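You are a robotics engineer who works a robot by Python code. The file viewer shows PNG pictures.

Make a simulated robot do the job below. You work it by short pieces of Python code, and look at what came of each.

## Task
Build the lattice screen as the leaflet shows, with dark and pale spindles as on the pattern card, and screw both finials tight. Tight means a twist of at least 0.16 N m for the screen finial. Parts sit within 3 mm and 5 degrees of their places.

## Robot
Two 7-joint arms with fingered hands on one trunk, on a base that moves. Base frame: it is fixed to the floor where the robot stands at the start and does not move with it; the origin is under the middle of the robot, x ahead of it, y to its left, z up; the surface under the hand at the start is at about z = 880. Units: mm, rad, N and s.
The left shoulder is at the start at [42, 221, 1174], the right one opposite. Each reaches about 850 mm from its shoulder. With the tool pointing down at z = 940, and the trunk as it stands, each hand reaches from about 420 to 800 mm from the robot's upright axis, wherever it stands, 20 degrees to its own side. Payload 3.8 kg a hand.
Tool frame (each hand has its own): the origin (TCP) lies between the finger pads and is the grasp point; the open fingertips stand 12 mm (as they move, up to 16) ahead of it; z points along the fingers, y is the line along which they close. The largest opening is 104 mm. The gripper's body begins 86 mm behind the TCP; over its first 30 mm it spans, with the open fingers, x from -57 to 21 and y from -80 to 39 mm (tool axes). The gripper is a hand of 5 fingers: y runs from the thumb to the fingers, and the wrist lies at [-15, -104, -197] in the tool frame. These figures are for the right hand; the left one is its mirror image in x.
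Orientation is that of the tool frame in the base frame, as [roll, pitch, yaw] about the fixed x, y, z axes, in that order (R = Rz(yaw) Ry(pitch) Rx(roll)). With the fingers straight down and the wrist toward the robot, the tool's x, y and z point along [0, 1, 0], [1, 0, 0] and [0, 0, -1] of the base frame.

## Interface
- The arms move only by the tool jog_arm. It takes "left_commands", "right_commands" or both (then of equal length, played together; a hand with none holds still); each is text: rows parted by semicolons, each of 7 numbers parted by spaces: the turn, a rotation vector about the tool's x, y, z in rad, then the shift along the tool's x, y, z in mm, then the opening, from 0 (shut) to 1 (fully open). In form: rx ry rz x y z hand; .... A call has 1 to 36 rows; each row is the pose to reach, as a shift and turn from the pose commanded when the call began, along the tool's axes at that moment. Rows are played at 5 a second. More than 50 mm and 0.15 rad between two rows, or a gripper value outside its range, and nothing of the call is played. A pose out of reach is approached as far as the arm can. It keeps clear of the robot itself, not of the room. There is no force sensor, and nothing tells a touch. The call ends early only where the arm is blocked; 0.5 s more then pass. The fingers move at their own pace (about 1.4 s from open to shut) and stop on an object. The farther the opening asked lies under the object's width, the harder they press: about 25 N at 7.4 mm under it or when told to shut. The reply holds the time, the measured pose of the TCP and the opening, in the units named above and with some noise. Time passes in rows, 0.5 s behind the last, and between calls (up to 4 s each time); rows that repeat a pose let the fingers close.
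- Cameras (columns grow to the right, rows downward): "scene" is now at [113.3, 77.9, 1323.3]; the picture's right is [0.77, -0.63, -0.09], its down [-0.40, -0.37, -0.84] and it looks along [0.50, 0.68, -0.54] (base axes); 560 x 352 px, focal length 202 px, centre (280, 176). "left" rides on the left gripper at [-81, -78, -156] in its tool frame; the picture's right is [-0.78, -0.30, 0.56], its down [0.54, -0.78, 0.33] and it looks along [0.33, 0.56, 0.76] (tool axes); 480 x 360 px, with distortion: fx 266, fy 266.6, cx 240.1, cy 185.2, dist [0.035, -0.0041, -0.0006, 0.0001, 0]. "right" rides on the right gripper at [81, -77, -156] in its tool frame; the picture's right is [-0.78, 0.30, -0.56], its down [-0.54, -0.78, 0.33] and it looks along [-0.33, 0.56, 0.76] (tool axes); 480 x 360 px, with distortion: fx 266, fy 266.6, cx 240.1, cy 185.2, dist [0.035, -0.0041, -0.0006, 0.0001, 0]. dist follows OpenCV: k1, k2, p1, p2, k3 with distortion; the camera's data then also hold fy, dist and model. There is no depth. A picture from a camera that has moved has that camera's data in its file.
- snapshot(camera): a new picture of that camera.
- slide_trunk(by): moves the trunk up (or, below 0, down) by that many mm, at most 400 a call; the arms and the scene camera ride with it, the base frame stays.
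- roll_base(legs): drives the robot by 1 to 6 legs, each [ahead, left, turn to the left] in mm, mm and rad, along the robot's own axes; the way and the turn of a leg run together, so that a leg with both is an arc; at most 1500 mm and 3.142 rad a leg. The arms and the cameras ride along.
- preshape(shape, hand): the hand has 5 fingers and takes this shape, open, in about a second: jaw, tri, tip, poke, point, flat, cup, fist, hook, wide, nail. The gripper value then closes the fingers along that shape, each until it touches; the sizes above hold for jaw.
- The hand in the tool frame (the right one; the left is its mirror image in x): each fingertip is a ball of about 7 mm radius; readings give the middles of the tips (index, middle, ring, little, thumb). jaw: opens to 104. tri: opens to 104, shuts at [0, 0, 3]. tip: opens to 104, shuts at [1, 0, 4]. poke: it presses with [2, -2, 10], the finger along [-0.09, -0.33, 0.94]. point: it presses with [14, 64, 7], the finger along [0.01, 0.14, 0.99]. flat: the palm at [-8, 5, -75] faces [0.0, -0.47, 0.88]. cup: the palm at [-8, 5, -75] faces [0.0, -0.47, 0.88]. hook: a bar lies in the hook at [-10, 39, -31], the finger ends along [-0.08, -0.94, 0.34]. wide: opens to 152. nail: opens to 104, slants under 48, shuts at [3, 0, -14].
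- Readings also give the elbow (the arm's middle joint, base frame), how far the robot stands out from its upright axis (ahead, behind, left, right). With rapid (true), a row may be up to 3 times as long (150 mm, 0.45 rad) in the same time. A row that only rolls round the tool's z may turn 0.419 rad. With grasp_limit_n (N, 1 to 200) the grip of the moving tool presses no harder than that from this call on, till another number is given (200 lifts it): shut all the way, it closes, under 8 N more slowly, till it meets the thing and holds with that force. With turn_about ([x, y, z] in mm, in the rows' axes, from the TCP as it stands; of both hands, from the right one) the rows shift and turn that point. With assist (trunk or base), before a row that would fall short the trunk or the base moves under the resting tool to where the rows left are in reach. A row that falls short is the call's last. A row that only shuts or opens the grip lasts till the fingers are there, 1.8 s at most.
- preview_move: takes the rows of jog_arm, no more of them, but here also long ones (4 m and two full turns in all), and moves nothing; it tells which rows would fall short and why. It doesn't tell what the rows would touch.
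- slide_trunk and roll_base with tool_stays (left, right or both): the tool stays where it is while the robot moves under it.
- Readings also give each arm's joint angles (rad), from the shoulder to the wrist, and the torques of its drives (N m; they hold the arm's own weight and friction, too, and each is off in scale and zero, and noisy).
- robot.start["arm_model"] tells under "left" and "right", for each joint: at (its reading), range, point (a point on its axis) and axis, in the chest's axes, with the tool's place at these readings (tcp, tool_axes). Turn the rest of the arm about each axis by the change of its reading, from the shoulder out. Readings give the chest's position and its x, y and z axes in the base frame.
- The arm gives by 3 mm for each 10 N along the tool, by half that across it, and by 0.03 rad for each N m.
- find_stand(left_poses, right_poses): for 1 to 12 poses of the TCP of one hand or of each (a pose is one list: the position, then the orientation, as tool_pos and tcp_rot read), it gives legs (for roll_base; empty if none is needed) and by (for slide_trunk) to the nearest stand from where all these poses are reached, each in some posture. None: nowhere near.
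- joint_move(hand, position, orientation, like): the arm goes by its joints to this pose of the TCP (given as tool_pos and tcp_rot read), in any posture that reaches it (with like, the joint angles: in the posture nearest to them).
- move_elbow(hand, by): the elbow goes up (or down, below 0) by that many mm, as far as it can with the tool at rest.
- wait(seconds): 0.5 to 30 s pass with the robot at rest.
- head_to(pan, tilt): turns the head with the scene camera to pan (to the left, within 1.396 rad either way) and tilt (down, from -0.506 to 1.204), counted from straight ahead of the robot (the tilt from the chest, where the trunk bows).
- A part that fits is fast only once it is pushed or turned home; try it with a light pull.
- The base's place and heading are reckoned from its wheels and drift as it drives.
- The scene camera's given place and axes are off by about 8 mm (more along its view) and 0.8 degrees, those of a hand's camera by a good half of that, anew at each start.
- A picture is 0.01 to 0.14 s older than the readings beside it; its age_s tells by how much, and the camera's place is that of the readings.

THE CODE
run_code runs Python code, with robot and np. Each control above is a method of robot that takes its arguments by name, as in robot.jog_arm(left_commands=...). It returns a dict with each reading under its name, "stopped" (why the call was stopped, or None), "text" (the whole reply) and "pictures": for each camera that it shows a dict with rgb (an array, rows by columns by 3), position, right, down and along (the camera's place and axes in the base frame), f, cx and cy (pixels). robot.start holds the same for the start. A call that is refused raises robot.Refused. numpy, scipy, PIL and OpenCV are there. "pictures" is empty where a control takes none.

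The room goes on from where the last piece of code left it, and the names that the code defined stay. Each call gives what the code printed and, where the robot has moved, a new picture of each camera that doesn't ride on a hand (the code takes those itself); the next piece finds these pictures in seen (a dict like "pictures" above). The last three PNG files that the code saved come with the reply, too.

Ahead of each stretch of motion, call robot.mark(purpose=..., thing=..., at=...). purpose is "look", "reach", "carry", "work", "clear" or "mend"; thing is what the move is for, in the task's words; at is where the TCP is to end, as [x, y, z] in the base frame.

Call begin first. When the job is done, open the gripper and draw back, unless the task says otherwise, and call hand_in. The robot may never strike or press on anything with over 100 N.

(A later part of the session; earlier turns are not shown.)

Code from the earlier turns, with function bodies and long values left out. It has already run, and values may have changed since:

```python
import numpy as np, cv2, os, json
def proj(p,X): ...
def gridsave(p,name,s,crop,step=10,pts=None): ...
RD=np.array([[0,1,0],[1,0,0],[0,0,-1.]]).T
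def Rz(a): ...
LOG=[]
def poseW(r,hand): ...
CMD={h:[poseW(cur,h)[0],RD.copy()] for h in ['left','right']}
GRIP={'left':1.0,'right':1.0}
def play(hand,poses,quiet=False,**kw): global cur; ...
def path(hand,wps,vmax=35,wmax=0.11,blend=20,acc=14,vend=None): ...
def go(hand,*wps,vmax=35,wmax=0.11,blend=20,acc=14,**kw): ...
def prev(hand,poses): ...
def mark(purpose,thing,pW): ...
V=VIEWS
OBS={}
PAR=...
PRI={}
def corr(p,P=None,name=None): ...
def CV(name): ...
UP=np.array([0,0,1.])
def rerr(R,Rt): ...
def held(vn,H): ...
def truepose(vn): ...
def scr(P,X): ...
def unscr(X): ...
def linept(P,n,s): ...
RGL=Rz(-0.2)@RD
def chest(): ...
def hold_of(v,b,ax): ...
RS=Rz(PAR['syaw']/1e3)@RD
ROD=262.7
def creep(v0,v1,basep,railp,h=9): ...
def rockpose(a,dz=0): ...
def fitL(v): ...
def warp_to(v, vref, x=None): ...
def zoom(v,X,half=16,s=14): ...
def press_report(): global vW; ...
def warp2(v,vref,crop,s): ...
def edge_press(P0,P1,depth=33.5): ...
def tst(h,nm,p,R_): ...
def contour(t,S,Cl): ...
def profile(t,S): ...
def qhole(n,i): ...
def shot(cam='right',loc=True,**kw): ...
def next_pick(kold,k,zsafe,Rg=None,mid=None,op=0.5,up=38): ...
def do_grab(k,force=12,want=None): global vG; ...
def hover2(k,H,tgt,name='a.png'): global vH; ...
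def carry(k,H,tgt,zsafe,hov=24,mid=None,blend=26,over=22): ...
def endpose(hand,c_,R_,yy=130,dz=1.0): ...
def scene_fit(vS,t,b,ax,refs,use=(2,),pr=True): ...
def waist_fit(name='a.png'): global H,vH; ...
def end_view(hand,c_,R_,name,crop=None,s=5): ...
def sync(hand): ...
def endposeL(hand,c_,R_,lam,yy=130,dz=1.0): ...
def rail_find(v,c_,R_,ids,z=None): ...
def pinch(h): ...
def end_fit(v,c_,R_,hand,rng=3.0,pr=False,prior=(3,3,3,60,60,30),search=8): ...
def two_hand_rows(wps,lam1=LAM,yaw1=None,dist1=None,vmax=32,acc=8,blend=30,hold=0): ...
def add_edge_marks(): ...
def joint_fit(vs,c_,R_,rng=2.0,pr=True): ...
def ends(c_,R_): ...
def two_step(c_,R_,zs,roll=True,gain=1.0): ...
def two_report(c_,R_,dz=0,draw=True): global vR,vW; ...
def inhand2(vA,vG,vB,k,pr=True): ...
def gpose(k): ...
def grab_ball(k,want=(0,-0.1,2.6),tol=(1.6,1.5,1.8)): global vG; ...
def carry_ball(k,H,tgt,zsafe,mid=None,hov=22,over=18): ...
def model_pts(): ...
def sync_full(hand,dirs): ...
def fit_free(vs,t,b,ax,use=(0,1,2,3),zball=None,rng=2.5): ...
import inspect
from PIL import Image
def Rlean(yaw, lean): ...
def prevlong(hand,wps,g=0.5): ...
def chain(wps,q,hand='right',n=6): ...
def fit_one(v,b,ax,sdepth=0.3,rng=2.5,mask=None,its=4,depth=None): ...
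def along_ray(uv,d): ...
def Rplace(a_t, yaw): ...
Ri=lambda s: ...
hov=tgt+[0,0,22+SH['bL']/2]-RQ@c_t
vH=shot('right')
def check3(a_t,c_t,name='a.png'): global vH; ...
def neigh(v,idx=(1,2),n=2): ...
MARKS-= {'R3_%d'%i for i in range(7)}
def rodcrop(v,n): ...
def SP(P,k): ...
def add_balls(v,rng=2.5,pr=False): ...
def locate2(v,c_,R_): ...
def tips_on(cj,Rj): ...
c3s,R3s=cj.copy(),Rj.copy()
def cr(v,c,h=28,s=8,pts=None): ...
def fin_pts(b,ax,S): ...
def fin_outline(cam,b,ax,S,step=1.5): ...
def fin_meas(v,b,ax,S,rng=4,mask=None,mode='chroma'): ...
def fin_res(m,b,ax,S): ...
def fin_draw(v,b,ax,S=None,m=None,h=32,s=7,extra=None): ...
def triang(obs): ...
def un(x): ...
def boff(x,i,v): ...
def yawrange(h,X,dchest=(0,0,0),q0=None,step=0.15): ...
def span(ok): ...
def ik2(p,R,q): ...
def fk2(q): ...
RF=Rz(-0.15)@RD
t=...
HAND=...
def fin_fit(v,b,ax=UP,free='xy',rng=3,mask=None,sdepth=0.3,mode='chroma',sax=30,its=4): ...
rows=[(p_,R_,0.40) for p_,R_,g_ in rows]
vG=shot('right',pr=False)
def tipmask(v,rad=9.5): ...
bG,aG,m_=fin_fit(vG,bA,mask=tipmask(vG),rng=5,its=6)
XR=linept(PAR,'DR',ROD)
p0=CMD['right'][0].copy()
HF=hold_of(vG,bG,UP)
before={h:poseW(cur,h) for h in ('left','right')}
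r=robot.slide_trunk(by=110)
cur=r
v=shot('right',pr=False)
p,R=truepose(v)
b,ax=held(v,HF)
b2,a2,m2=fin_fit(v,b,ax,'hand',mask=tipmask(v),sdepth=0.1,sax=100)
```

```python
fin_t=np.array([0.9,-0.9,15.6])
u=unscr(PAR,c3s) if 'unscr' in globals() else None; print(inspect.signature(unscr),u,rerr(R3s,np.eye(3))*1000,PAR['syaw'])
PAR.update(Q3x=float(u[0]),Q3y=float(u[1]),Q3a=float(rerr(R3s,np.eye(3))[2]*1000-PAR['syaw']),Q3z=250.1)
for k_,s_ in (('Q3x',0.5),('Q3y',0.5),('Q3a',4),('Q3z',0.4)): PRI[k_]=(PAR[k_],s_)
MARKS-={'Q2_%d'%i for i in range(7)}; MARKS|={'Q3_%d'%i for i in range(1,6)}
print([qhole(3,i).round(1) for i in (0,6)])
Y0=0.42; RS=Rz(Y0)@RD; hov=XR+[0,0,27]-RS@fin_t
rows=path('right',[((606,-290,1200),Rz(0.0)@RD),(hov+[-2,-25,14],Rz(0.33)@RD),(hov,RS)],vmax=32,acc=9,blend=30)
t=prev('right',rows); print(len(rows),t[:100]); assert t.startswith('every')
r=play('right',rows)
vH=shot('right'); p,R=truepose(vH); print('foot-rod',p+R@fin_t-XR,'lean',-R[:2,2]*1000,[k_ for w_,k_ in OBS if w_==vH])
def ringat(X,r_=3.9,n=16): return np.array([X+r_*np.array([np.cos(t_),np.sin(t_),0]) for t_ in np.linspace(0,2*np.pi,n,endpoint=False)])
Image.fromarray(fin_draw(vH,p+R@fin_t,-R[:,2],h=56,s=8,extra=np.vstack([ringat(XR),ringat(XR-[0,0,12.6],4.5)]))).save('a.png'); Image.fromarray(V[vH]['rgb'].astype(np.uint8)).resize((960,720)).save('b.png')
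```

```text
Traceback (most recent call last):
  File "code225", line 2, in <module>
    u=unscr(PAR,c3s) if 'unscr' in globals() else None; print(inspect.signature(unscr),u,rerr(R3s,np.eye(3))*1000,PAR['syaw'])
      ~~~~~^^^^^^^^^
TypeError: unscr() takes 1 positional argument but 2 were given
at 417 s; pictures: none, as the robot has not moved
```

```python
u=unscr(c3s); print(u,rerr(R3s,np.eye(3))*1000,PAR['syaw'])
PAR.update(Q3x=float(u[0]),Q3y=float(u[1]),Q3a=float(rerr(R3s,np.eye(3))[2]*1000-PAR['syaw']),Q3z=250.1)
for k_,s_ in (('Q3x',0.5),('Q3y',0.5),('Q3a',4),('Q3z',0.4)): PRI[k_]=(PAR[k_],s_)
MARKS-={'Q2_%d'%i for i in range(7)}; MARKS|={'Q3_%d'%i for i in range(1,6)}
print([qhole(3,i).round(1) for i in (0,6)],XR); assert np.linalg.norm(qhole(3,6)[:2]-XR[:2])<2
Y0=0.42; RS=Rz(Y0)@RD; hov=XR+[0,0,27]-RS@fin_t
rows=path('right',[((606,-290,1200),Rz(0.0)@RD),(hov+[-2,-25,14],Rz(0.33)@RD),(hov,RS)],vmax=32,acc=9,blend=30)
t=prev('right',rows); print(len(rows),t[:100]); assert t.startswith('every')
r=play('right',rows)
vH=shot('right'); p,R=truepose(vH); print('foot-rod',p+R@fin_t-XR,'lean',-R[:2,2]*1000,[k_ for w_,k_ in OBS if w_==vH])
def ringat(X,r_=3.9,n=16): return np.array([X+r_*np.array([np.cos(t_),np.sin(t_),0]) for t_ in np.linspace(0,2*np.pi,n,endpoint=False)])
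Image.fromarray(fin_draw(vH,p+R@fin_t,-R[:,2],h=56,s=8,extra=np.vstack([ringat(XR),ringat(XR-[0,0,12.6],4.5)]))).save('a.png'); Image.fromarray(V[vH]['rgb'].astype(np.uint8)).resize((960,720)).save('b.png')
```

```text
[  -0.51    0.06 1165.97] [ 0.66 -0.03 -4.61] -5.052731077113422
[array([ 624.2,  130.3, 1166. ]), array([ 623. , -125.7, 1166. ])] [ 623.31 -125.39 1178.61]
15 every row is in reach
right fingertips at the last pose, as now bent (base frame): [[514.0, 499.0, 1
t 419.9 right at [ 625.44 -125.82 1221.2 ] err [ 0.95  0.03 -0.01] rot err mrad [-0.75 -0.78  4.2 ] w 19.9
r234 n 19 med 0.05 [ 0.38 -1.3   1.17 -1.63 -0.46 -0.59] out []
foot-rod [ 0.67 -0.26 26.45] lean [-0.03  1.12] ['Q3_1', 'Q3_2', 'Q3_3', 'Q3_4', 'Q3_5', 'hC0', 'L:SF:-130', 'L:SF:-104', 'L:SF:-78', 'L:SF:-52', 'L:SF:-26', 'L:SF:0', 'L:SF:26', 'L:SF:52', 'L:SF:78', 'L:SF:104', 'L:MB:-340', 'L:MB:-280', 'L:MB:-220']
at 420 s; pictures: scene, a.png, b.png
```

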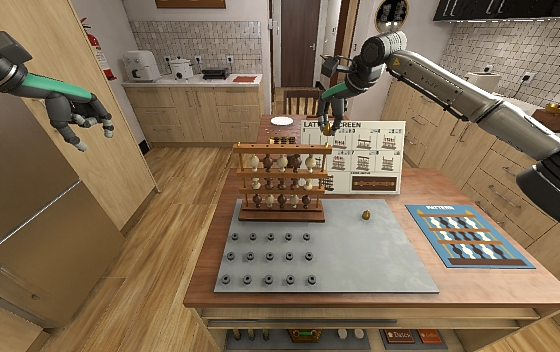

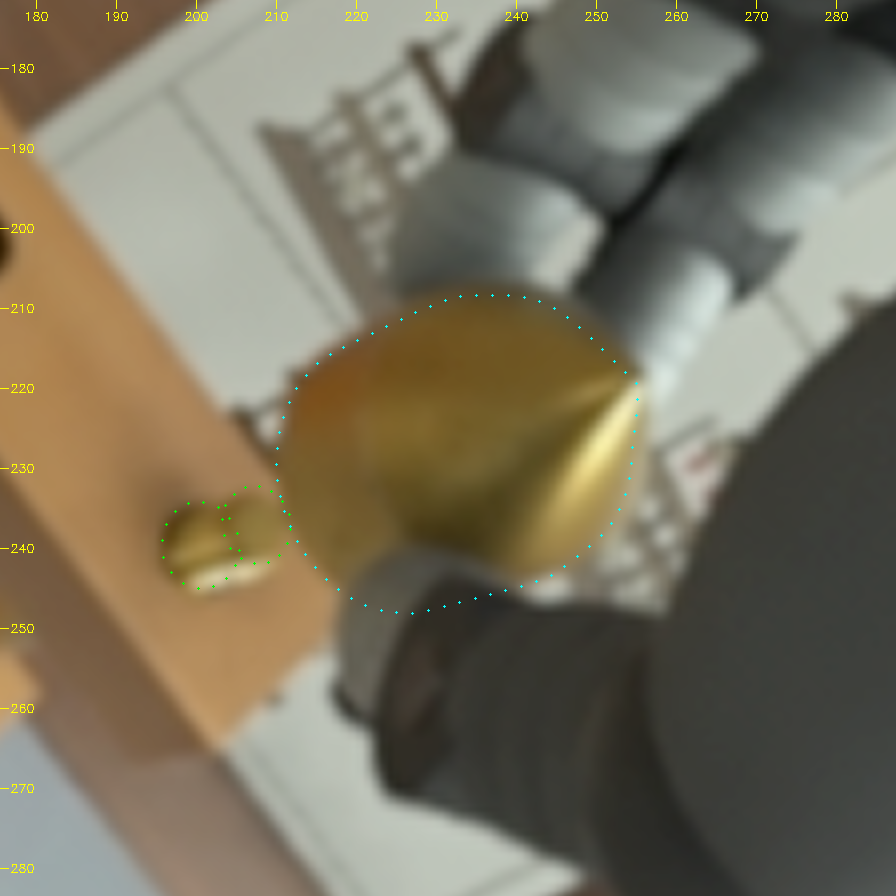

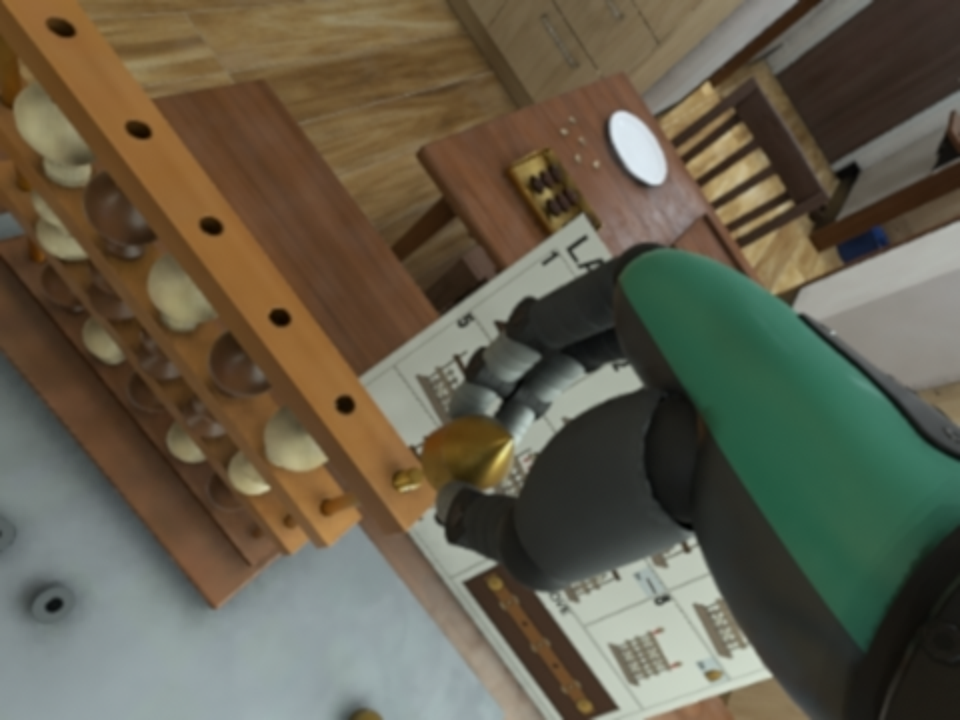

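```python
def fin_report(X,name='a.png',fit=True):
    global vH
    vH=shot(HAND); p,R=truepose(vH); b=p+R@fin_t; ax=-R[:,2]
    b2,a2,m2=fin_fit(vH,b,ax,'hand',mask=tipmask(vH),sdepth=0.1,sax=0.1)
    b3,a3,m3=fin_fit(vH,b,ax,'hand',mask=tipmask(vH),sdepth=0.1,sax=100)
    print(vH,'rigid foot-rod',b-X,'lean',ax[:2]*1000,'| fit',b2-X,'in tool',(b2-p)@R,'| tilt fit',(a3@R)[:2]*1000,'| track',p-CMD[HAND][0]); print('   tips',[cur[HAND+'_fingertips'][i] for i in (0,1,4)],'tq',cur[HAND+'_joint torques'])
    if name: Image.fromarray(fin_draw(vH,b2,a2,m=m2,h=56,s=8,extra=np.vstack([ringat(X),ringat(X-[0,0,12.6],4.5)]))).save(name)
    return b,b2
p0=CMD['right'][0].copy(); e=p+R@fin_t-XR; pT=p0-e+[-0.2,0,0]
r=play('right',[(pT+[0,0,z],RS,0.) for z in (21,13,6,3,2.2)])
b,b2=fin_report(XR)
```

```text
t 420.9 right at [ 623.8  -126.51 1198.7 ] err [ 0.17 -0.92  1.74] rot err mrad [-0.75 -0.78  2.2 ] w 19.7
r235 n 18 med 0.04 [-0.76 -2.01  1.25  0.   -1.35 -0.21] out []
r235 rigid foot-rod [-0.98  0.04  3.11] lean [-1.3  -0.14] | fit [-0.66  0.29  3.26] in tool [ 0.99 -0.51 15.44] | tilt fit [-24.72  31.34] | track [-0.13 -0.22  0.36]
   tips [[7.7, 16.6, 4.0], [-10.7, 14.3, 3.2], [-1.4, -18.3, 2.0]] tq [17.22, 1.42, 8.1, 1.94, -0.25, -0.75, -0.09]
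at 421 s; pictures: scene, a.png
```

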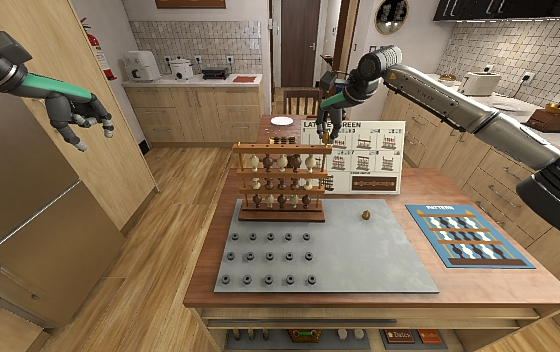

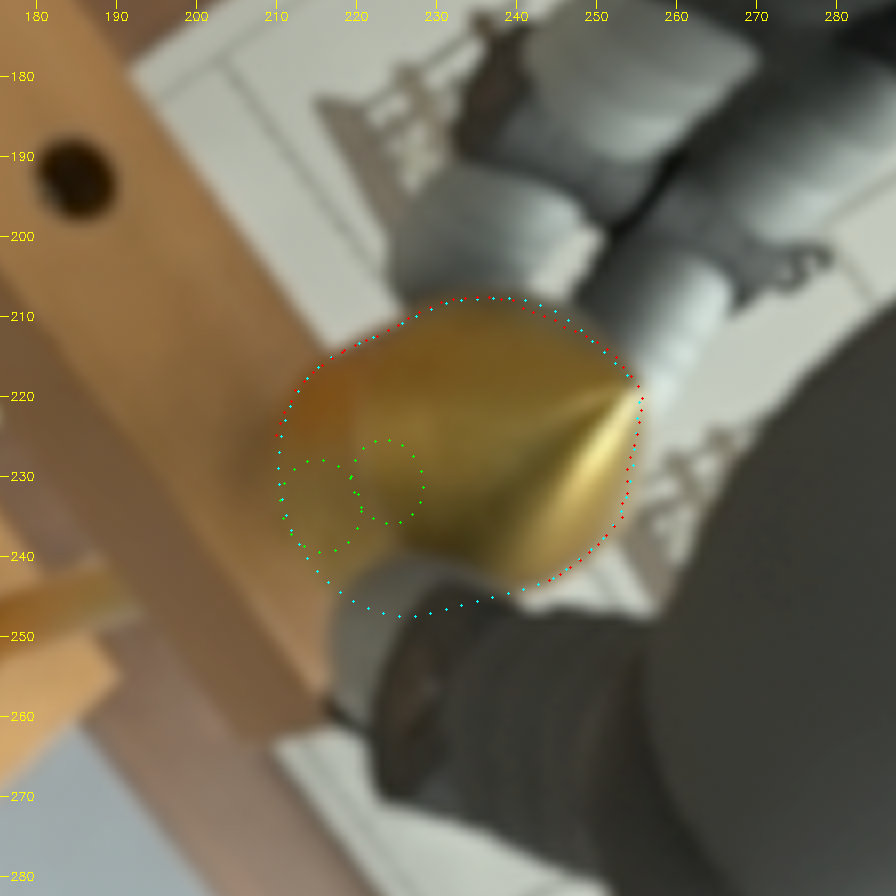

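```python
p0=CMD['right'][0].copy()
r=play('right',[(p0+[0.6,0,-z],RS,0.) for z in (1,3,4.6,5.6)])
b,b2=fin_report(XR)
```

```text
t 422.1 right at [ 623.55 -125.92 1190.1 ] err [-0.68 -0.33 -1.26] rot err mrad [0.67 0.95 1.2 ] w 19.7
r236 n 18 med 0.06 [ 0.81 -3.21 -0.62 -0.02 -1.02  0.11] out []
r236 rigid foot-rod [-1.07  0.04 -4.11] lean [-0.66  0.51] | fit [-0.91  0.2  -4.04] in tool [ 0.98 -0.69 15.53] | tilt fit [-25.15  23.22] | track [-0.82 -0.21 -1.26]
   tips [[8.1, 15.0, 3.4], [-10.7, 14.3, 3.2], [-1.4, -18.3, 2.0]] tq [17.41, 1.16, 8.45, 2.25, 0.0, -0.86, -0.08]
at 422 s; pictures: scene, a.png
```

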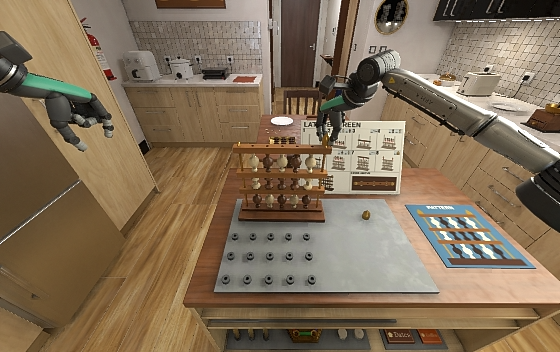

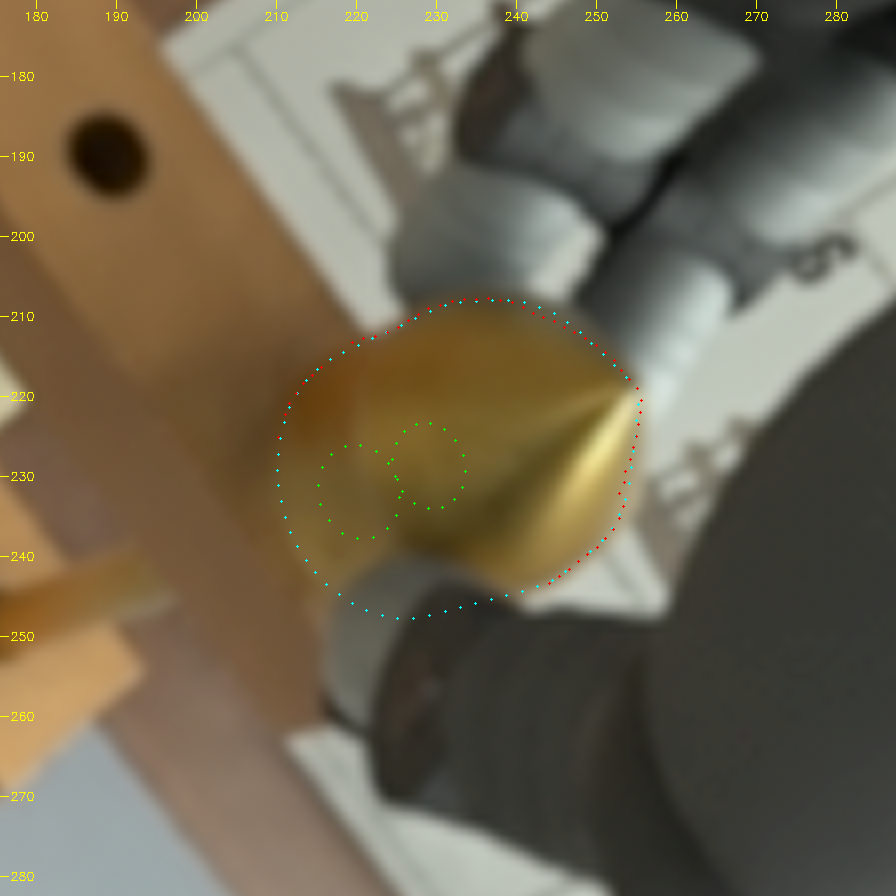

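```python
p0=CMD['right'][0].copy()
r=play('right',[(p0+[0.7,0,-z],RS,0.) for z in (1.2,2.6,3.8)])
b,b2=fin_report(XR)
```

```text
t 422.9 right at [ 623.9  -126.53 1188.3 ] err [-1.03 -0.95  0.74] rot err mrad [ 1.56 -1.05  1.2 ] w 19.7
r237 n 18 med 0.05 [ 0.95 -0.51  0.36 -1.1  -1.27  0.51] out []
r237 rigid foot-rod [-0.78 -0.31 -5.93] lean [-1.88 -0.65] | fit [-0.83 -0.43 -5.92] in tool [ 0.81 -1.   15.59] | tilt fit [-41.31   8.18] | track [-1.24 -0.58  0.72]
   tips [[7.5, 15.5, 2.9], [-10.7, 14.3, 3.2], [-1.4, -18.3, 2.0]] tq [16.23, -0.03, 7.28, 2.21, 0.01, -1.07, -0.06]
at 423 s; pictures: scene, a.png
```

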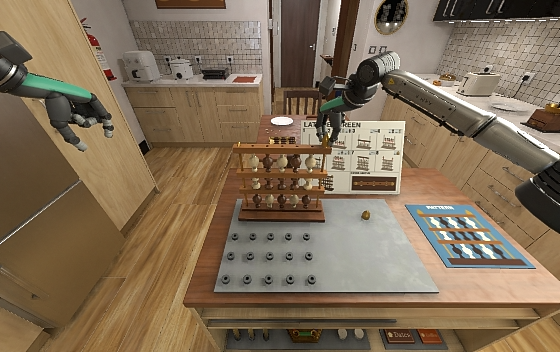

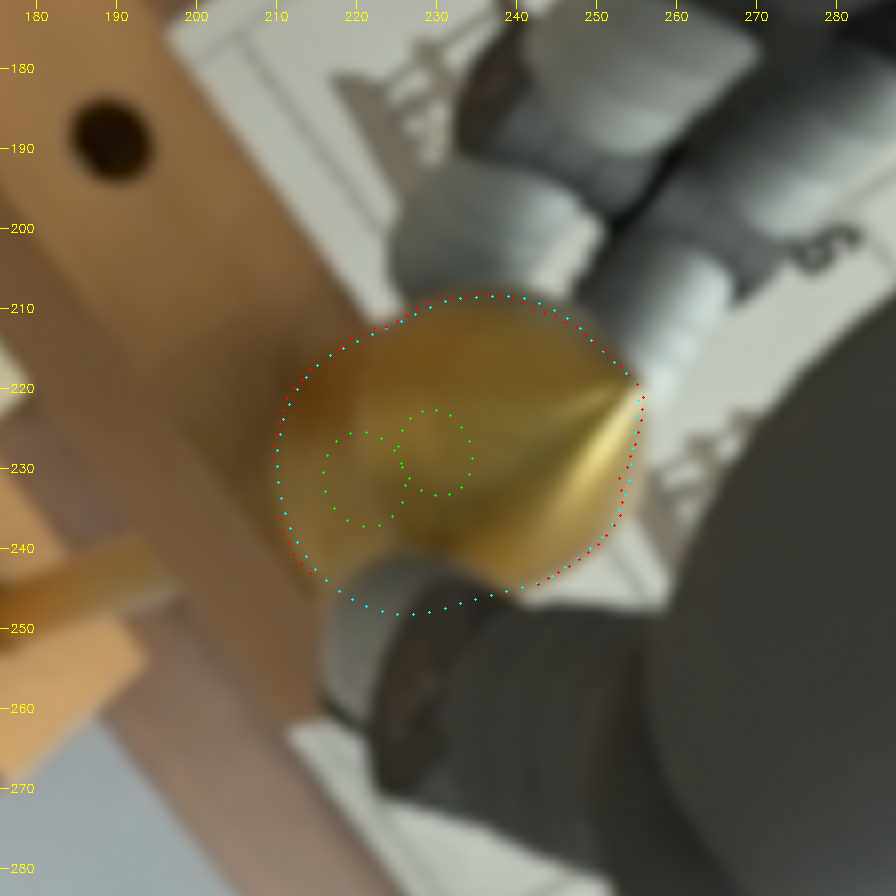

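```python
def at_axis(A,yaw): Rr=Rz(yaw)@RD; return np.array(A)-Rr@fin_t,Rr
def sweep(A0,A1,y0,y1,g,wmax=0.25,acc=0.1):
    n=1
    while True:
        k_=np.arange(n); w_=np.minimum(wmax,np.minimum((k_+0.8)*acc,(n-k_-0.2)*acc))
        if w_.sum()>=abs(y1-y0): break
        n+=1
    s=np.cumsum(w_)/w_.sum(); return [(*at_axis(np.array(A0)+(np.array(A1)-A0)*x_,y0+(y1-y0)*x_),g) for x_ in s]
A0=CMD['right'][0]+CMD['right'][1]@fin_t; print(A0-XR); Y1=-1.4
A1=np.r_[XR[:2]+[-0.3,-0.1],A0[2]-1.2]; A2=A1-[0,0,1.0]
rows=[(*at_axis(A1,Y0),0.)]+sweep(A1,A2,Y0,Y1,0.,wmax=0.22,acc=0.08)
t=prev('right',rows); print(len(rows),t[:100]); assert t.startswith('every')
mark('work','finial',rows[-1][0]); r=play('right',rows); print(cur['right_joint angles'])
b,b2=fin_report(XR); Image.fromarray(V[vH]['rgb'].astype(np.uint8)).resize((960,720)).save('b.png')
```

```text
[ 0.43  0.26 -6.65]
12 every row is in reach
right fingertips at the last pose, as now bent (base frame): [[518.0, 471.0, 1
t 425.8 right at [ 622.29 -126.71 1187.1 ] err [ 0.02 -0.18  1.74] rot err mrad [ 0.44 -6.01  2.2 ] w 19.8
[1.663, -0.035, -1.442, 0.546, -2.267, 1.916, -1.316]
r238 n 4 med 0.04 [-1.37  1.29 -0.22 -0.35 -1.16 -0.37] out []
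r238 rigid foot-rod [-0.24  0.32 -7.98] lean [-4.59 -1.23] | fit [-0.5  -0.89 -7.15] in tool [ 0.44  0.24 14.76] | tilt fit [ 9.86 48.3 ] | track [-0.01  0.4   0.86]
   tips [[8.7, 15.6, 2.7], [-10.7, 14.3, 3.2], [-1.4, -18.3, 2.0]] tq [16.51, 1.47, 2.69, 0.63, -0.56, 0.17, -0.09]
at 426 s; pictures: scene, a.png, b.png
```

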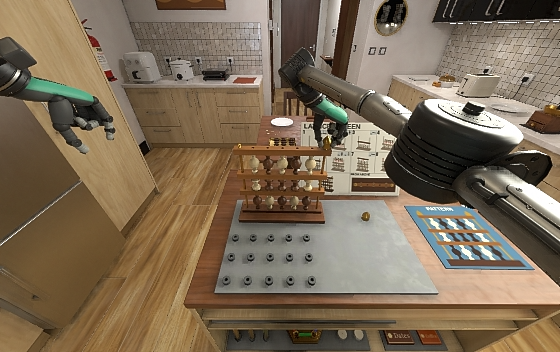

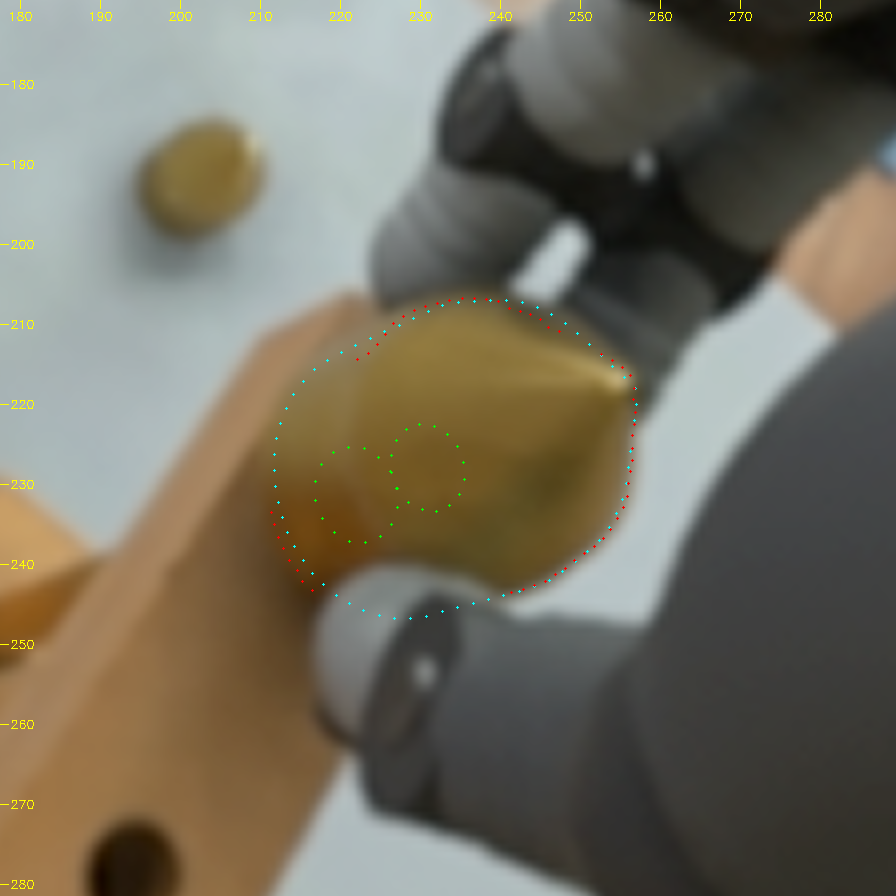

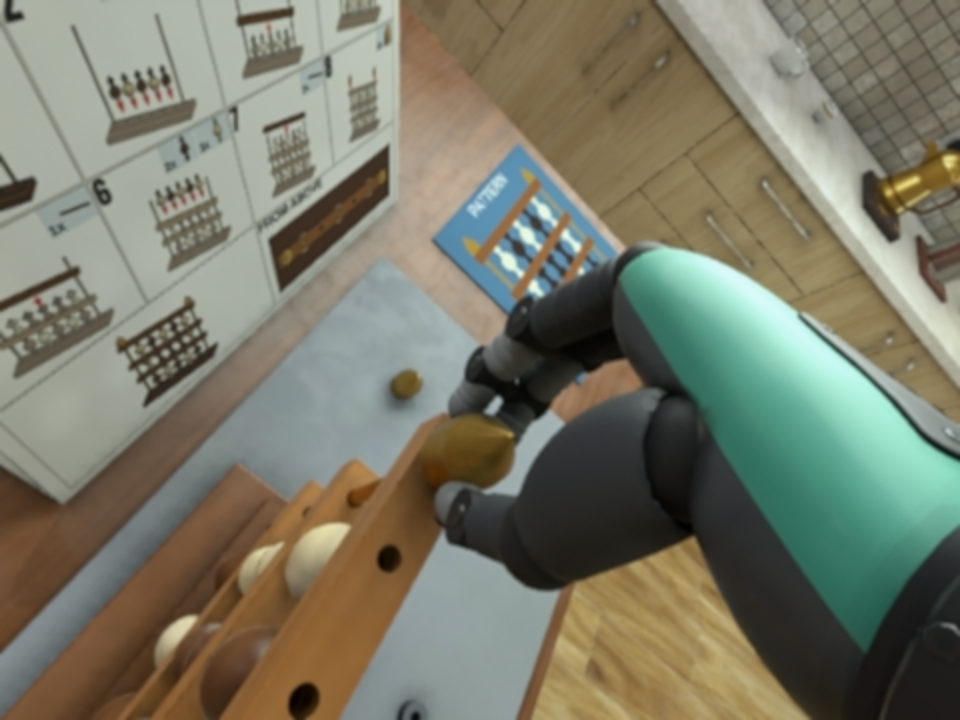

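```python
fin_t=np.array([0.6,-0.4,14.8])
def fin_height(X,zg,name='a.png'):
    global vH
    vH=shot(HAND,pr=False); mk=tipmask(vH)
    bz,_,mz=fin_fit(vH,np.r_[X[:2],X[2]+zg],UP,'z',mask=mk,rng=3)
    bx,_,mx=fin_fit(vH,bz,UP,'xy',mask=mk,rng=2)
    bt,at,mt=fin_fit(vH,bx,UP,'hand',mask=mk,rng=2,sdepth=0.05,sax=100)
    p,R=truepose(vH); print(vH,'foot under rod top %.2f'%(bz[2]-X[2]),'side',(bx-bz)[:2],'tilt',at[:2]*1000,'in tool',(bx-p)@R,'track',p-CMD[HAND][0])
    if name: Image.fromarray(fin_draw(vH,bx,UP,m=mx,h=56,s=8,extra=ringat(np.r_[X[:2],X[2]-12.6],13,32))).save(name)
    return bz[2]-X[2]
OP=0.38
Ac=CMD['right'][0]+CMD['right'][1]@fin_t; A1=np.r_[XR[:2]+[-0.3,-0.1],XR[2]-6.8]
rows=[(*CMD['right'],OP)]+sweep(Ac,A1,Y1,Y0,OP,wmax=0.34,acc=0.13)
t=prev('right',rows); print(len(rows),t[:100]); assert t.startswith('every')
r=play('right',rows); print(cur['right_joint angles'])
zf=fin_height(XR,-6.8); ZH=[zf]
```

```text
9 every row is in reach
right fingertips at the last pose, as now bent (base frame): [[513.0, 498.0, 1
t 429.1 right at [ 623.6  -126.86 1186.2 ] err [-0.02 -0.99 -0.41] rot err mrad [ 4.12 -4.28  5.2 ] w 39.3
[1.552, 0.611, -1.319, 1.314, -1.831, 1.159, -2.859]
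r239 foot under rod top -7.08 side [-0.3  -0.64] tilt [ 17.16 -38.26] in tool [ 0.02  0.18 14.21] track [-0.87 -0.31 -0.88]
at 429 s; pictures: scene, a.png
```

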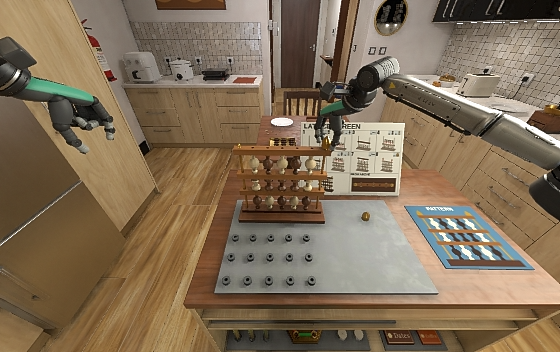

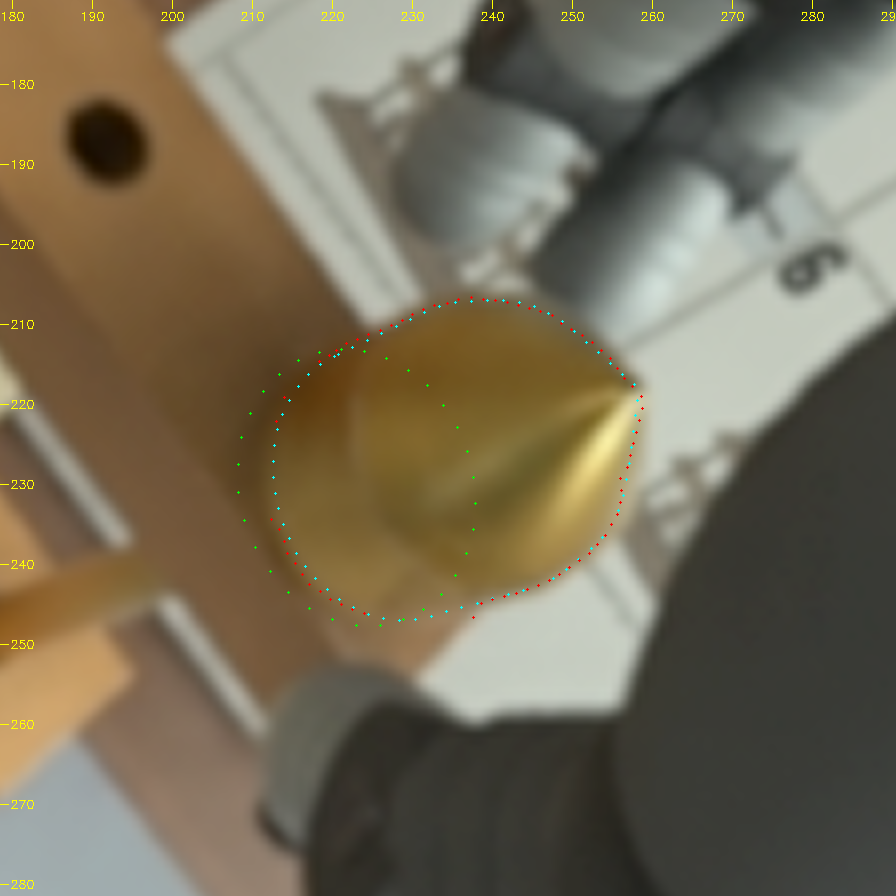

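```python
AXY=XR[:2]+[-0.2,-0.1]
def cycle(zf,dz=0.5,N=12,y0=None,y1=None,back=True,X=None,axy=None,pre=0.5):
    y0=Y0 if y0 is None else y0; y1=Y1 if y1 is None else y1; X=XR if X is None else X; axy=AXY if axy is None else axy
    Ac=CMD[HAND][0]+CMD[HAND][1]@fin_t; Ae=np.r_[axy,Ac[2]-dz-pre]; Ab=np.r_[axy,X[2]+zf-dz+0.6]
    rows=[(*CMD[HAND],0.)]+sweep(Ac,Ae,y0,y1,0.,wmax=0.25,acc=0.1)
    if back: rows+=[(*at_axis(Ae,y1),OP)]+sweep(Ae,Ab,y1,y0,OP,wmax=0.34,acc=0.13)
    t=prev(HAND,rows); assert t.startswith('every'),t
    return play(HAND,rows,grasp_limit_n=N)
mark('work','finial',CMD['right'][0]-[0,0,5.5])
for i in range(2):
    r=cycle(zf,dz=0.5)
    if r['stopped']: break
    zf=fin_height(XR,zf-0.5); ZH.append(zf)
```

```text
t 435.3 right at [ 623.68 -125.44 1187.  ] err [-0.04  0.44  0.57] rot err mrad [2.49 1.77 4.2 ] w 38.4
r240 foot under rod top -7.52 side [-0.28 -0.69] tilt [ 35.46 -28.77] in tool [-0.39 -0.27 15.36] track [-0.61  0.22  0.02]
t 441.6 right at [ 624.49 -126.28 1187.4 ] err [ 0.77 -0.4   1.41] rot err mrad [-0.75 -0.78  0.2 ] w 39.7
r241 foot under rod top -7.94 side [-0.28 -0.77] tilt [ 33.1  -41.42] in tool [ 0.22 -1.08 15.58] track [ 0.35 -0.09  0.27]
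at 442 s; pictures: scene, a.png
```

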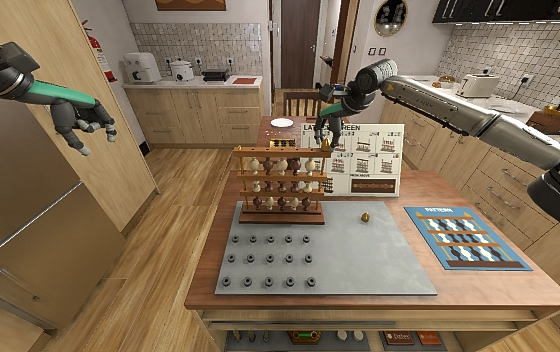

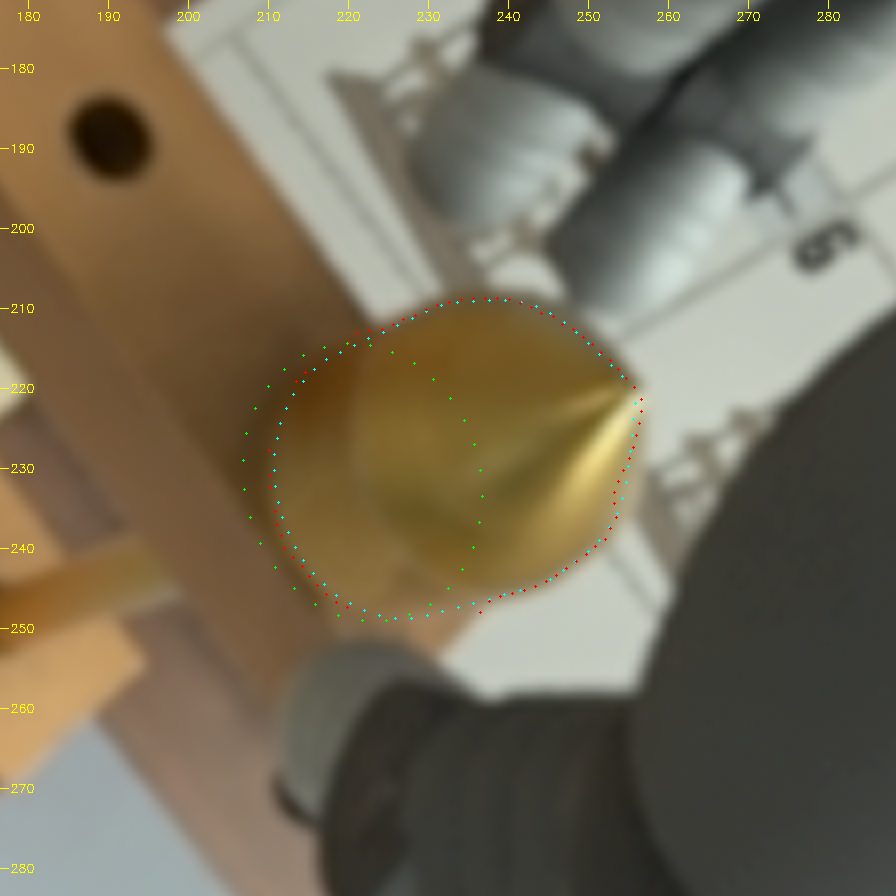

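```python
print(chest()[0],cur['robot x, y, heading'])
AXY=XR[:2]+[-0.3,-0.2]
for i in range(6):
    r=cycle(zf-0.3,dz=0.43)
    if r['stopped']: break
    z_=fin_height(XR,zf-0.43); ZH.append(z_); ok=abs(z_-(zf-0.43))<0.5; zf=z_
    if not ok: break
print(np.round(ZH,2),chest()[0],cur['robot x, y, heading'])
```

```text
[ -29.36    0.06 1321.4 ] [-135.1, 436.2, 0.272]
t 448.3 right at [ 623.28 -125.01 1185.7 ] err [-0.34  0.97  0.36] rot err mrad [-1.15  0.13  2.2 ] w 38.3
r242 foot under rod top -8.16 side [-0.25 -0.68] tilt [ 23.61 -39.67] in tool [ 0.31 -0.98 13.62] track [ 0.4   0.01 -1.27]
t 454.3 right at [ 623.39 -125.35 1183.3 ] err [-0.23  0.62 -1.82] rot err mrad [3.5  4.41 2.21] w 39.7
r243 foot under rod top -8.55 side [-0.26 -0.67] tilt [ 27.12 -31.99] in tool [-0.52 -1.04 12.83] track [ 0.16  0.78 -2.22]
t 460.3 right at [ 624.63 -125.39 1183.6 ] err [ 1.01  0.59 -1.13] rot err mrad [-2.48  0.63  4.2 ] w 39.7
r244 foot under rod top -8.97 side [-0.26 -0.73] tilt [ 39.67 -37.09] in tool [-0.32 -1.32 14.07] track [ 0.49  0.72 -1.02]
t 466.2 right at [ 625.55 -125.44 1183.4 ] err [ 1.93  0.54 -0.91] rot err mrad [-1.58 -1.36  2.2 ] w 40.1
r245 foot under rod top -9.18 side [-0.26 -0.68] tilt [ 36.19 -31.99] in tool [-0.18 -1.41 13.62] track [ 0.62  0.64 -1.26]
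t 472.5 right at [ 625.64 -125.87 1183.1 ] err [ 2.02  0.1  -1.  ] rot err mrad [-1.15  0.13 -1.8 ] w 40.6
r246 foot under rod top -9.49 side [-0.29 -0.58] tilt [ 33.85 -29.57] in tool [ 0.43 -1.53 13.56] track [ 0.94  0.2  -1.41]
t 478.6 right at [ 623.11 -125.27 1182.5 ] err [-0.52  0.7  -1.29] rot err mrad [-3.39  0.23  2.2 ] w 41.6
r247 foot under rod top -9.88 side [-0.26 -0.75] tilt [ 31.71 -43.15] in tool [-0.07 -0.57 13.29] track [-0.11  0.15 -1.78]
[-7.08 -7.52 -7.94 -8.16 -8.55 -8.97 -9.18 -9.49 -9.88] [ -29.24   -0.28 1316.5 ] [-135.1, 436.2, 0.272]
at 479 s; pictures: scene, a.png
```

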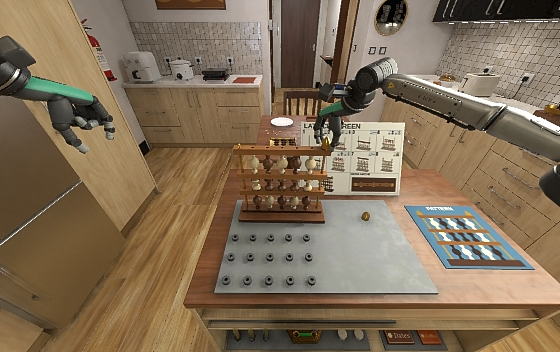

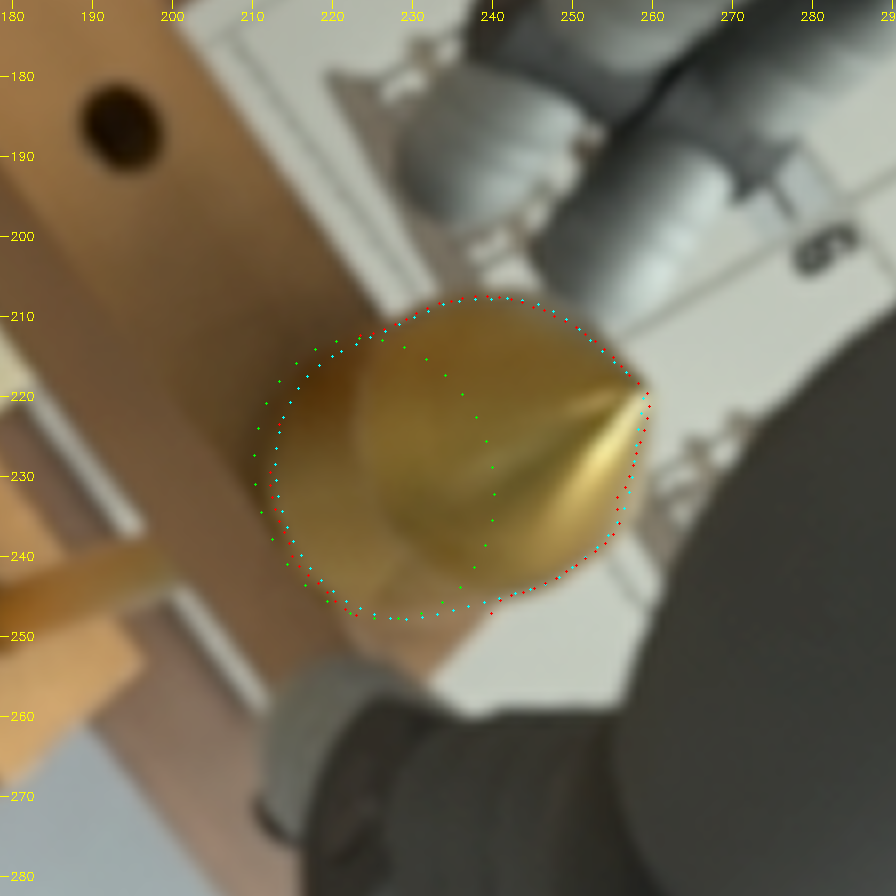

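```python
def stroke(zf,dz=0.36,N=12,y0=None,y1=None,pre=0.3,wmax=0.25,acc=0.1,pic=None):
    y0=Y0 if y0 is None else y0; y1=Y1 if y1 is None else y1
    Ac=CMD[HAND][0]+CMD[HAND][1]@fin_t; Ae=np.r_[AXY,Ac[2]-dz-pre]
    rows=[(*CMD[HAND],0.)]+sweep(Ac,Ae,y0,y1,0.,wmax=wmax,acc=acc)
    t=prev(HAND,rows); assert t.startswith('every'),t
    r=play(HAND,rows,grasp_limit_n=N,quiet=True); p,R=poseW(r,HAND)
    print('  end: w',r[HAND+'_grip_width'],'tips',[r[HAND+'_fingertips'][i] for i in (0,1,4)],'tq',r[HAND+'_joint torques'][4:],'err',(p-CMD[HAND][0]).round(1),(rerr(R,CMD[HAND][1])*1000).round(0))
    return r
def back(X,zb,y1=None,y0=None):
    y0=Y0 if y0 is None else y0; y1=Y1 if y1 is None else y1
    Ac=CMD[HAND][0]+CMD[HAND][1]@fin_t
    rows=[(*CMD[HAND],OP)]+sweep(Ac,np.r_[AXY,X[2]+zb],y1,y0,OP,wmax=0.34,acc=0.13)
    t=prev(HAND,rows); assert t.startswith('every'),t
    return play(HAND,rows,quiet=True)
AXY=XR[:2]+[-0.5,-0.3]
for i in range(5):
    r=stroke(zf)
    if r['stopped']: break
    r=back(XR,zf-0.36+1.2)
    if r['stopped']: break
    z_=fin_height(XR,zf-0.36); ZH.append(z_); ok=abs(z_-(zf-0.36))<0.3; zf=z_
    if not ok: break
print(np.round(ZH,2),cur['clock'])
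```

```text
end: w 20.3 tips [[9.7, 15.0, 4.5], [-10.2, 14.8, 4.6], [0.3, -19.7, 2.9]] tq [-0.56, 0.42, -0.2] err [ 1.2 -0.1 -0.5] [-1. -2.  2.]
r248 foot under rod top -10.13 side [-0.25 -0.66] tilt [ 26.89 -37.01] in tool [-0.27 -0.07 15.2 ] track [-0.5   0.35 -0.69]
  end: w 20.3 tips [[8.3, 15.5, 3.7], [-8.1, 15.3, 3.6], [0.5, -19.3, 3.0]] tq [-0.2, 0.77, -0.25] err [0.1 1.2 0.2] [-1. -0. -5.]
r249 foot under rod top -10.64 side [-0.24 -0.67] tilt [ 32.7  -33.52] in tool [-0.56 -0.82 15.02] track [ 0.09  0.8  -1.13]
  end: w 17.9 tips [[9.1, 14.1, 3.3], [-8.5, 13.8, 3.6], [0.0, -20.0, 3.0]] tq [-0.38, 0.03, -0.16] err [ 0.6 -0.9 -0.1] [-1. -3. -5.]
r250 foot under rod top -11.15 side [-0.23 -0.77] tilt [ 26.72 -42.92] in tool [-0.29 -0.4  14.98] track [-0.15  0.37 -1.17]
  end: w 19.7 tips [[9.1, 16.1, 4.2], [-8.5, 14.5, 3.2], [-0.1, -19.4, 2.9]] tq [-0.26, 0.49, -0.26] err [ 0.1  0.2 -0.2] [ 4. -5. -2.]
r251 foot under rod top -11.34 side [-0.33 -0.73] tilt [ 24.53 -34.84] in tool [ 0.08 -1.19 14.75] track [ 0.65  0.33 -1.08]
  end: w 18.2 tips [[7.8, 16.3, 3.7], [-9.6, 15.6, 4.2], [0.1, -17.6, 2.8]] tq [-0.85, -0.01, -0.12] err [-0.7 -0.3 -0.4] [ 4. -1.  5.]
r252 foot under rod top -11.64 side [-0.29 -0.72] tilt [ 29.1 -30.3] in tool [-0.5  -0.68 14.93] track [-0.03  0.73 -1.01]
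[ -7.08  -7.52  -7.94  -8.16  -8.55  -8.97  -9.18  -9.49  -9.88 -10.13 -10.64 -11.15 -11.34 -11.64] 511.6
at 512 s; pictures: scene, a.png
```

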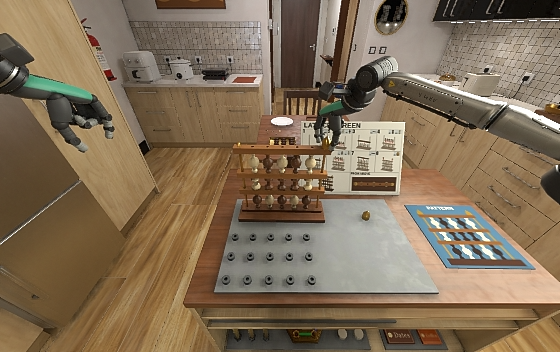

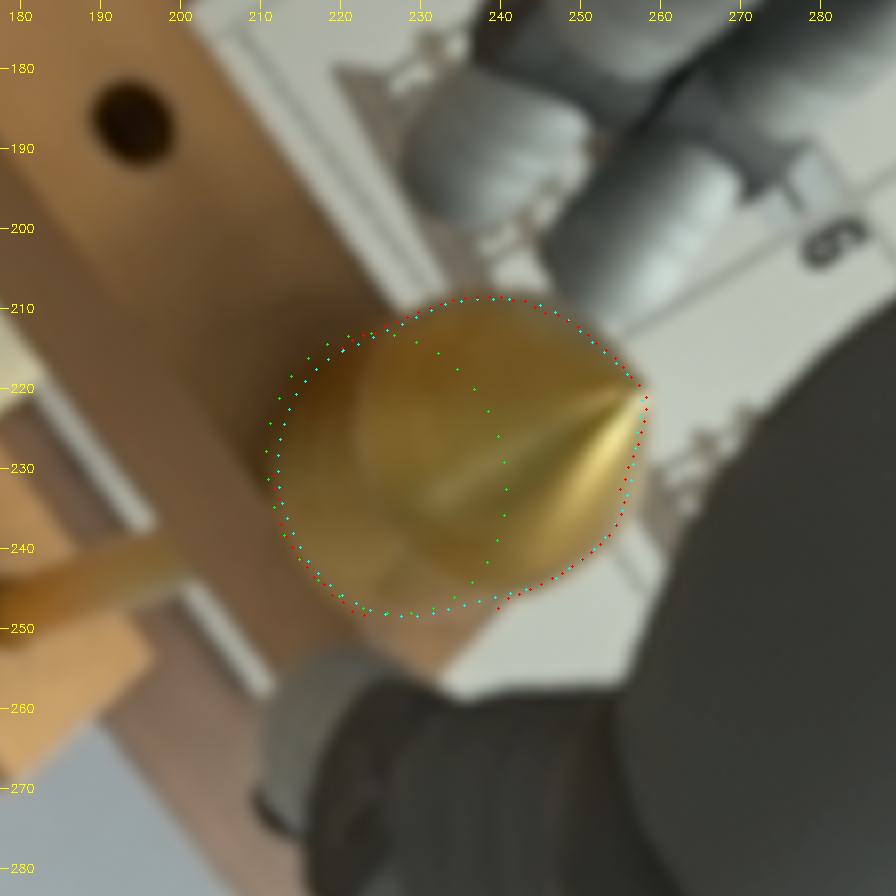

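```python
for i in range(4):
    r=stroke(zf,wmax=0.22)
    if r['stopped']: break
    T_=np.array(r['right_fingertips']); defl=(T_[0,0]+T_[1,0])/2-T_[4,0]; print('  deflection',round(defl,2))
    if r['right_joint torques'][6]>-0.03 or abs(defl)>2.0: print('load'); break
    r=back(XR,zf-0.36+1.2)
    if r['stopped']: break
    z_=fin_height(XR,zf-0.36); ZH.append(z_); ok=abs(z_-(zf-0.36))<0.28; zf=z_
    if not ok: break
print(np.round(ZH,2),cur['clock'],GRIP)
v=shot('right',pr=False); Image.fromarray(cr(v,(235,228),60,8)).save('b.png')
```

```text
end: w 13.9 tips [[8.8, 15.1, 5.0], [-8.7, 6.7, 0.7], [4.2, -12.3, 1.4]] tq [-0.26, -0.81, -0.12] err [-1.1 -2.   1.3] [ -2.  -3. -13.]
  deflection -4.15
load
[ -7.08  -7.52  -7.94  -8.16  -8.55  -8.97  -9.18  -9.49  -9.88 -10.13 -10.64 -11.15 -11.34 -11.64] 514.9 {'left': 0.42, 'right': 0.0, 'mid': 0.0}
at 515 s; pictures: scene, b.png
```

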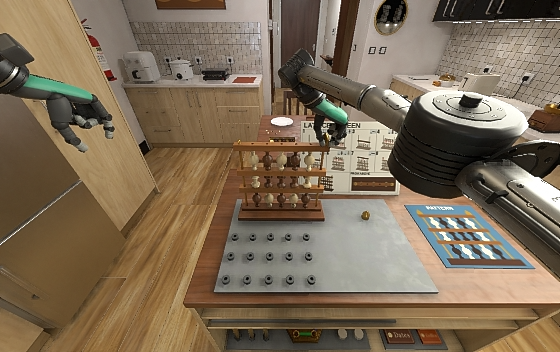

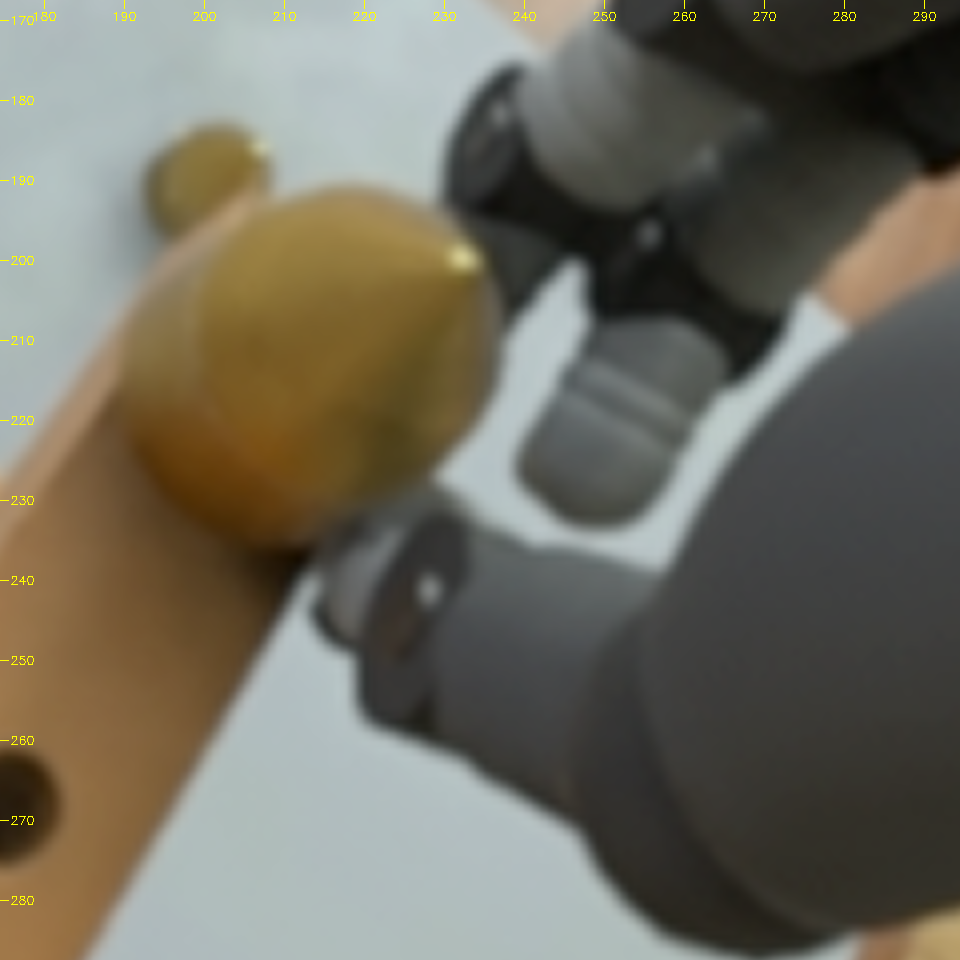

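```python
vs2=shot('scene',loc=False); vl=shot('left',loc=False)
def scr_pts():
    P=[linept(PAR,n,z) for n in ('DL','DR') for z in range(0,263,12)]+[linept(PAR,'SF',y) for y in range(-146,147,12)]+[linept(PAR,'PF',y) for y in range(-154,155,14)]+[linept(PAR,'PB',y) for y in range(-154,155,14)]
    P+=[scr(PAR,[x_,y_,PAR['pz']]) for x_ in np.arange(-49,48,12) for y_ in (-PAR['pl'],PAR['pl'])]
    return np.array(P+[qhole(3,i) for i in range(7)])
gridsave(V[vs2]['rgb'].astype(np.uint8),'a.png',7,(220,120,360,240),10,proj(CV(vs2),scr_pts()))
gridsave(V[v]['rgb'].astype(np.uint8),'b.png',2,(0,0,480,360),20,proj(corr(V[v],{**PAR,**{'%s/%d'%(v,i):0. for i in range(6)}},v),scr_pts()))
Image.fromarray(V[vl]['rgb'].astype(np.uint8)).resize((960,720)).save('c.png')
print(cur['right_joint torques'],[l_['right_joint torques'] for l_ in LOG[-7:-1:2]])
```

```text
[18.4, -0.09, 3.42, 0.75, -0.26, -0.81, -0.12] [[18.36, 0.33, 3.59, 1.06, -0.38, 0.03, -0.16], [17.83, 0.51, 3.47, 0.64, -0.26, 0.49, -0.26], [18.42, 0.91, 3.05, -0.85, -0.85, -0.01, -0.12]]
at 515 s; pictures: a.png, b.png, c.png
```

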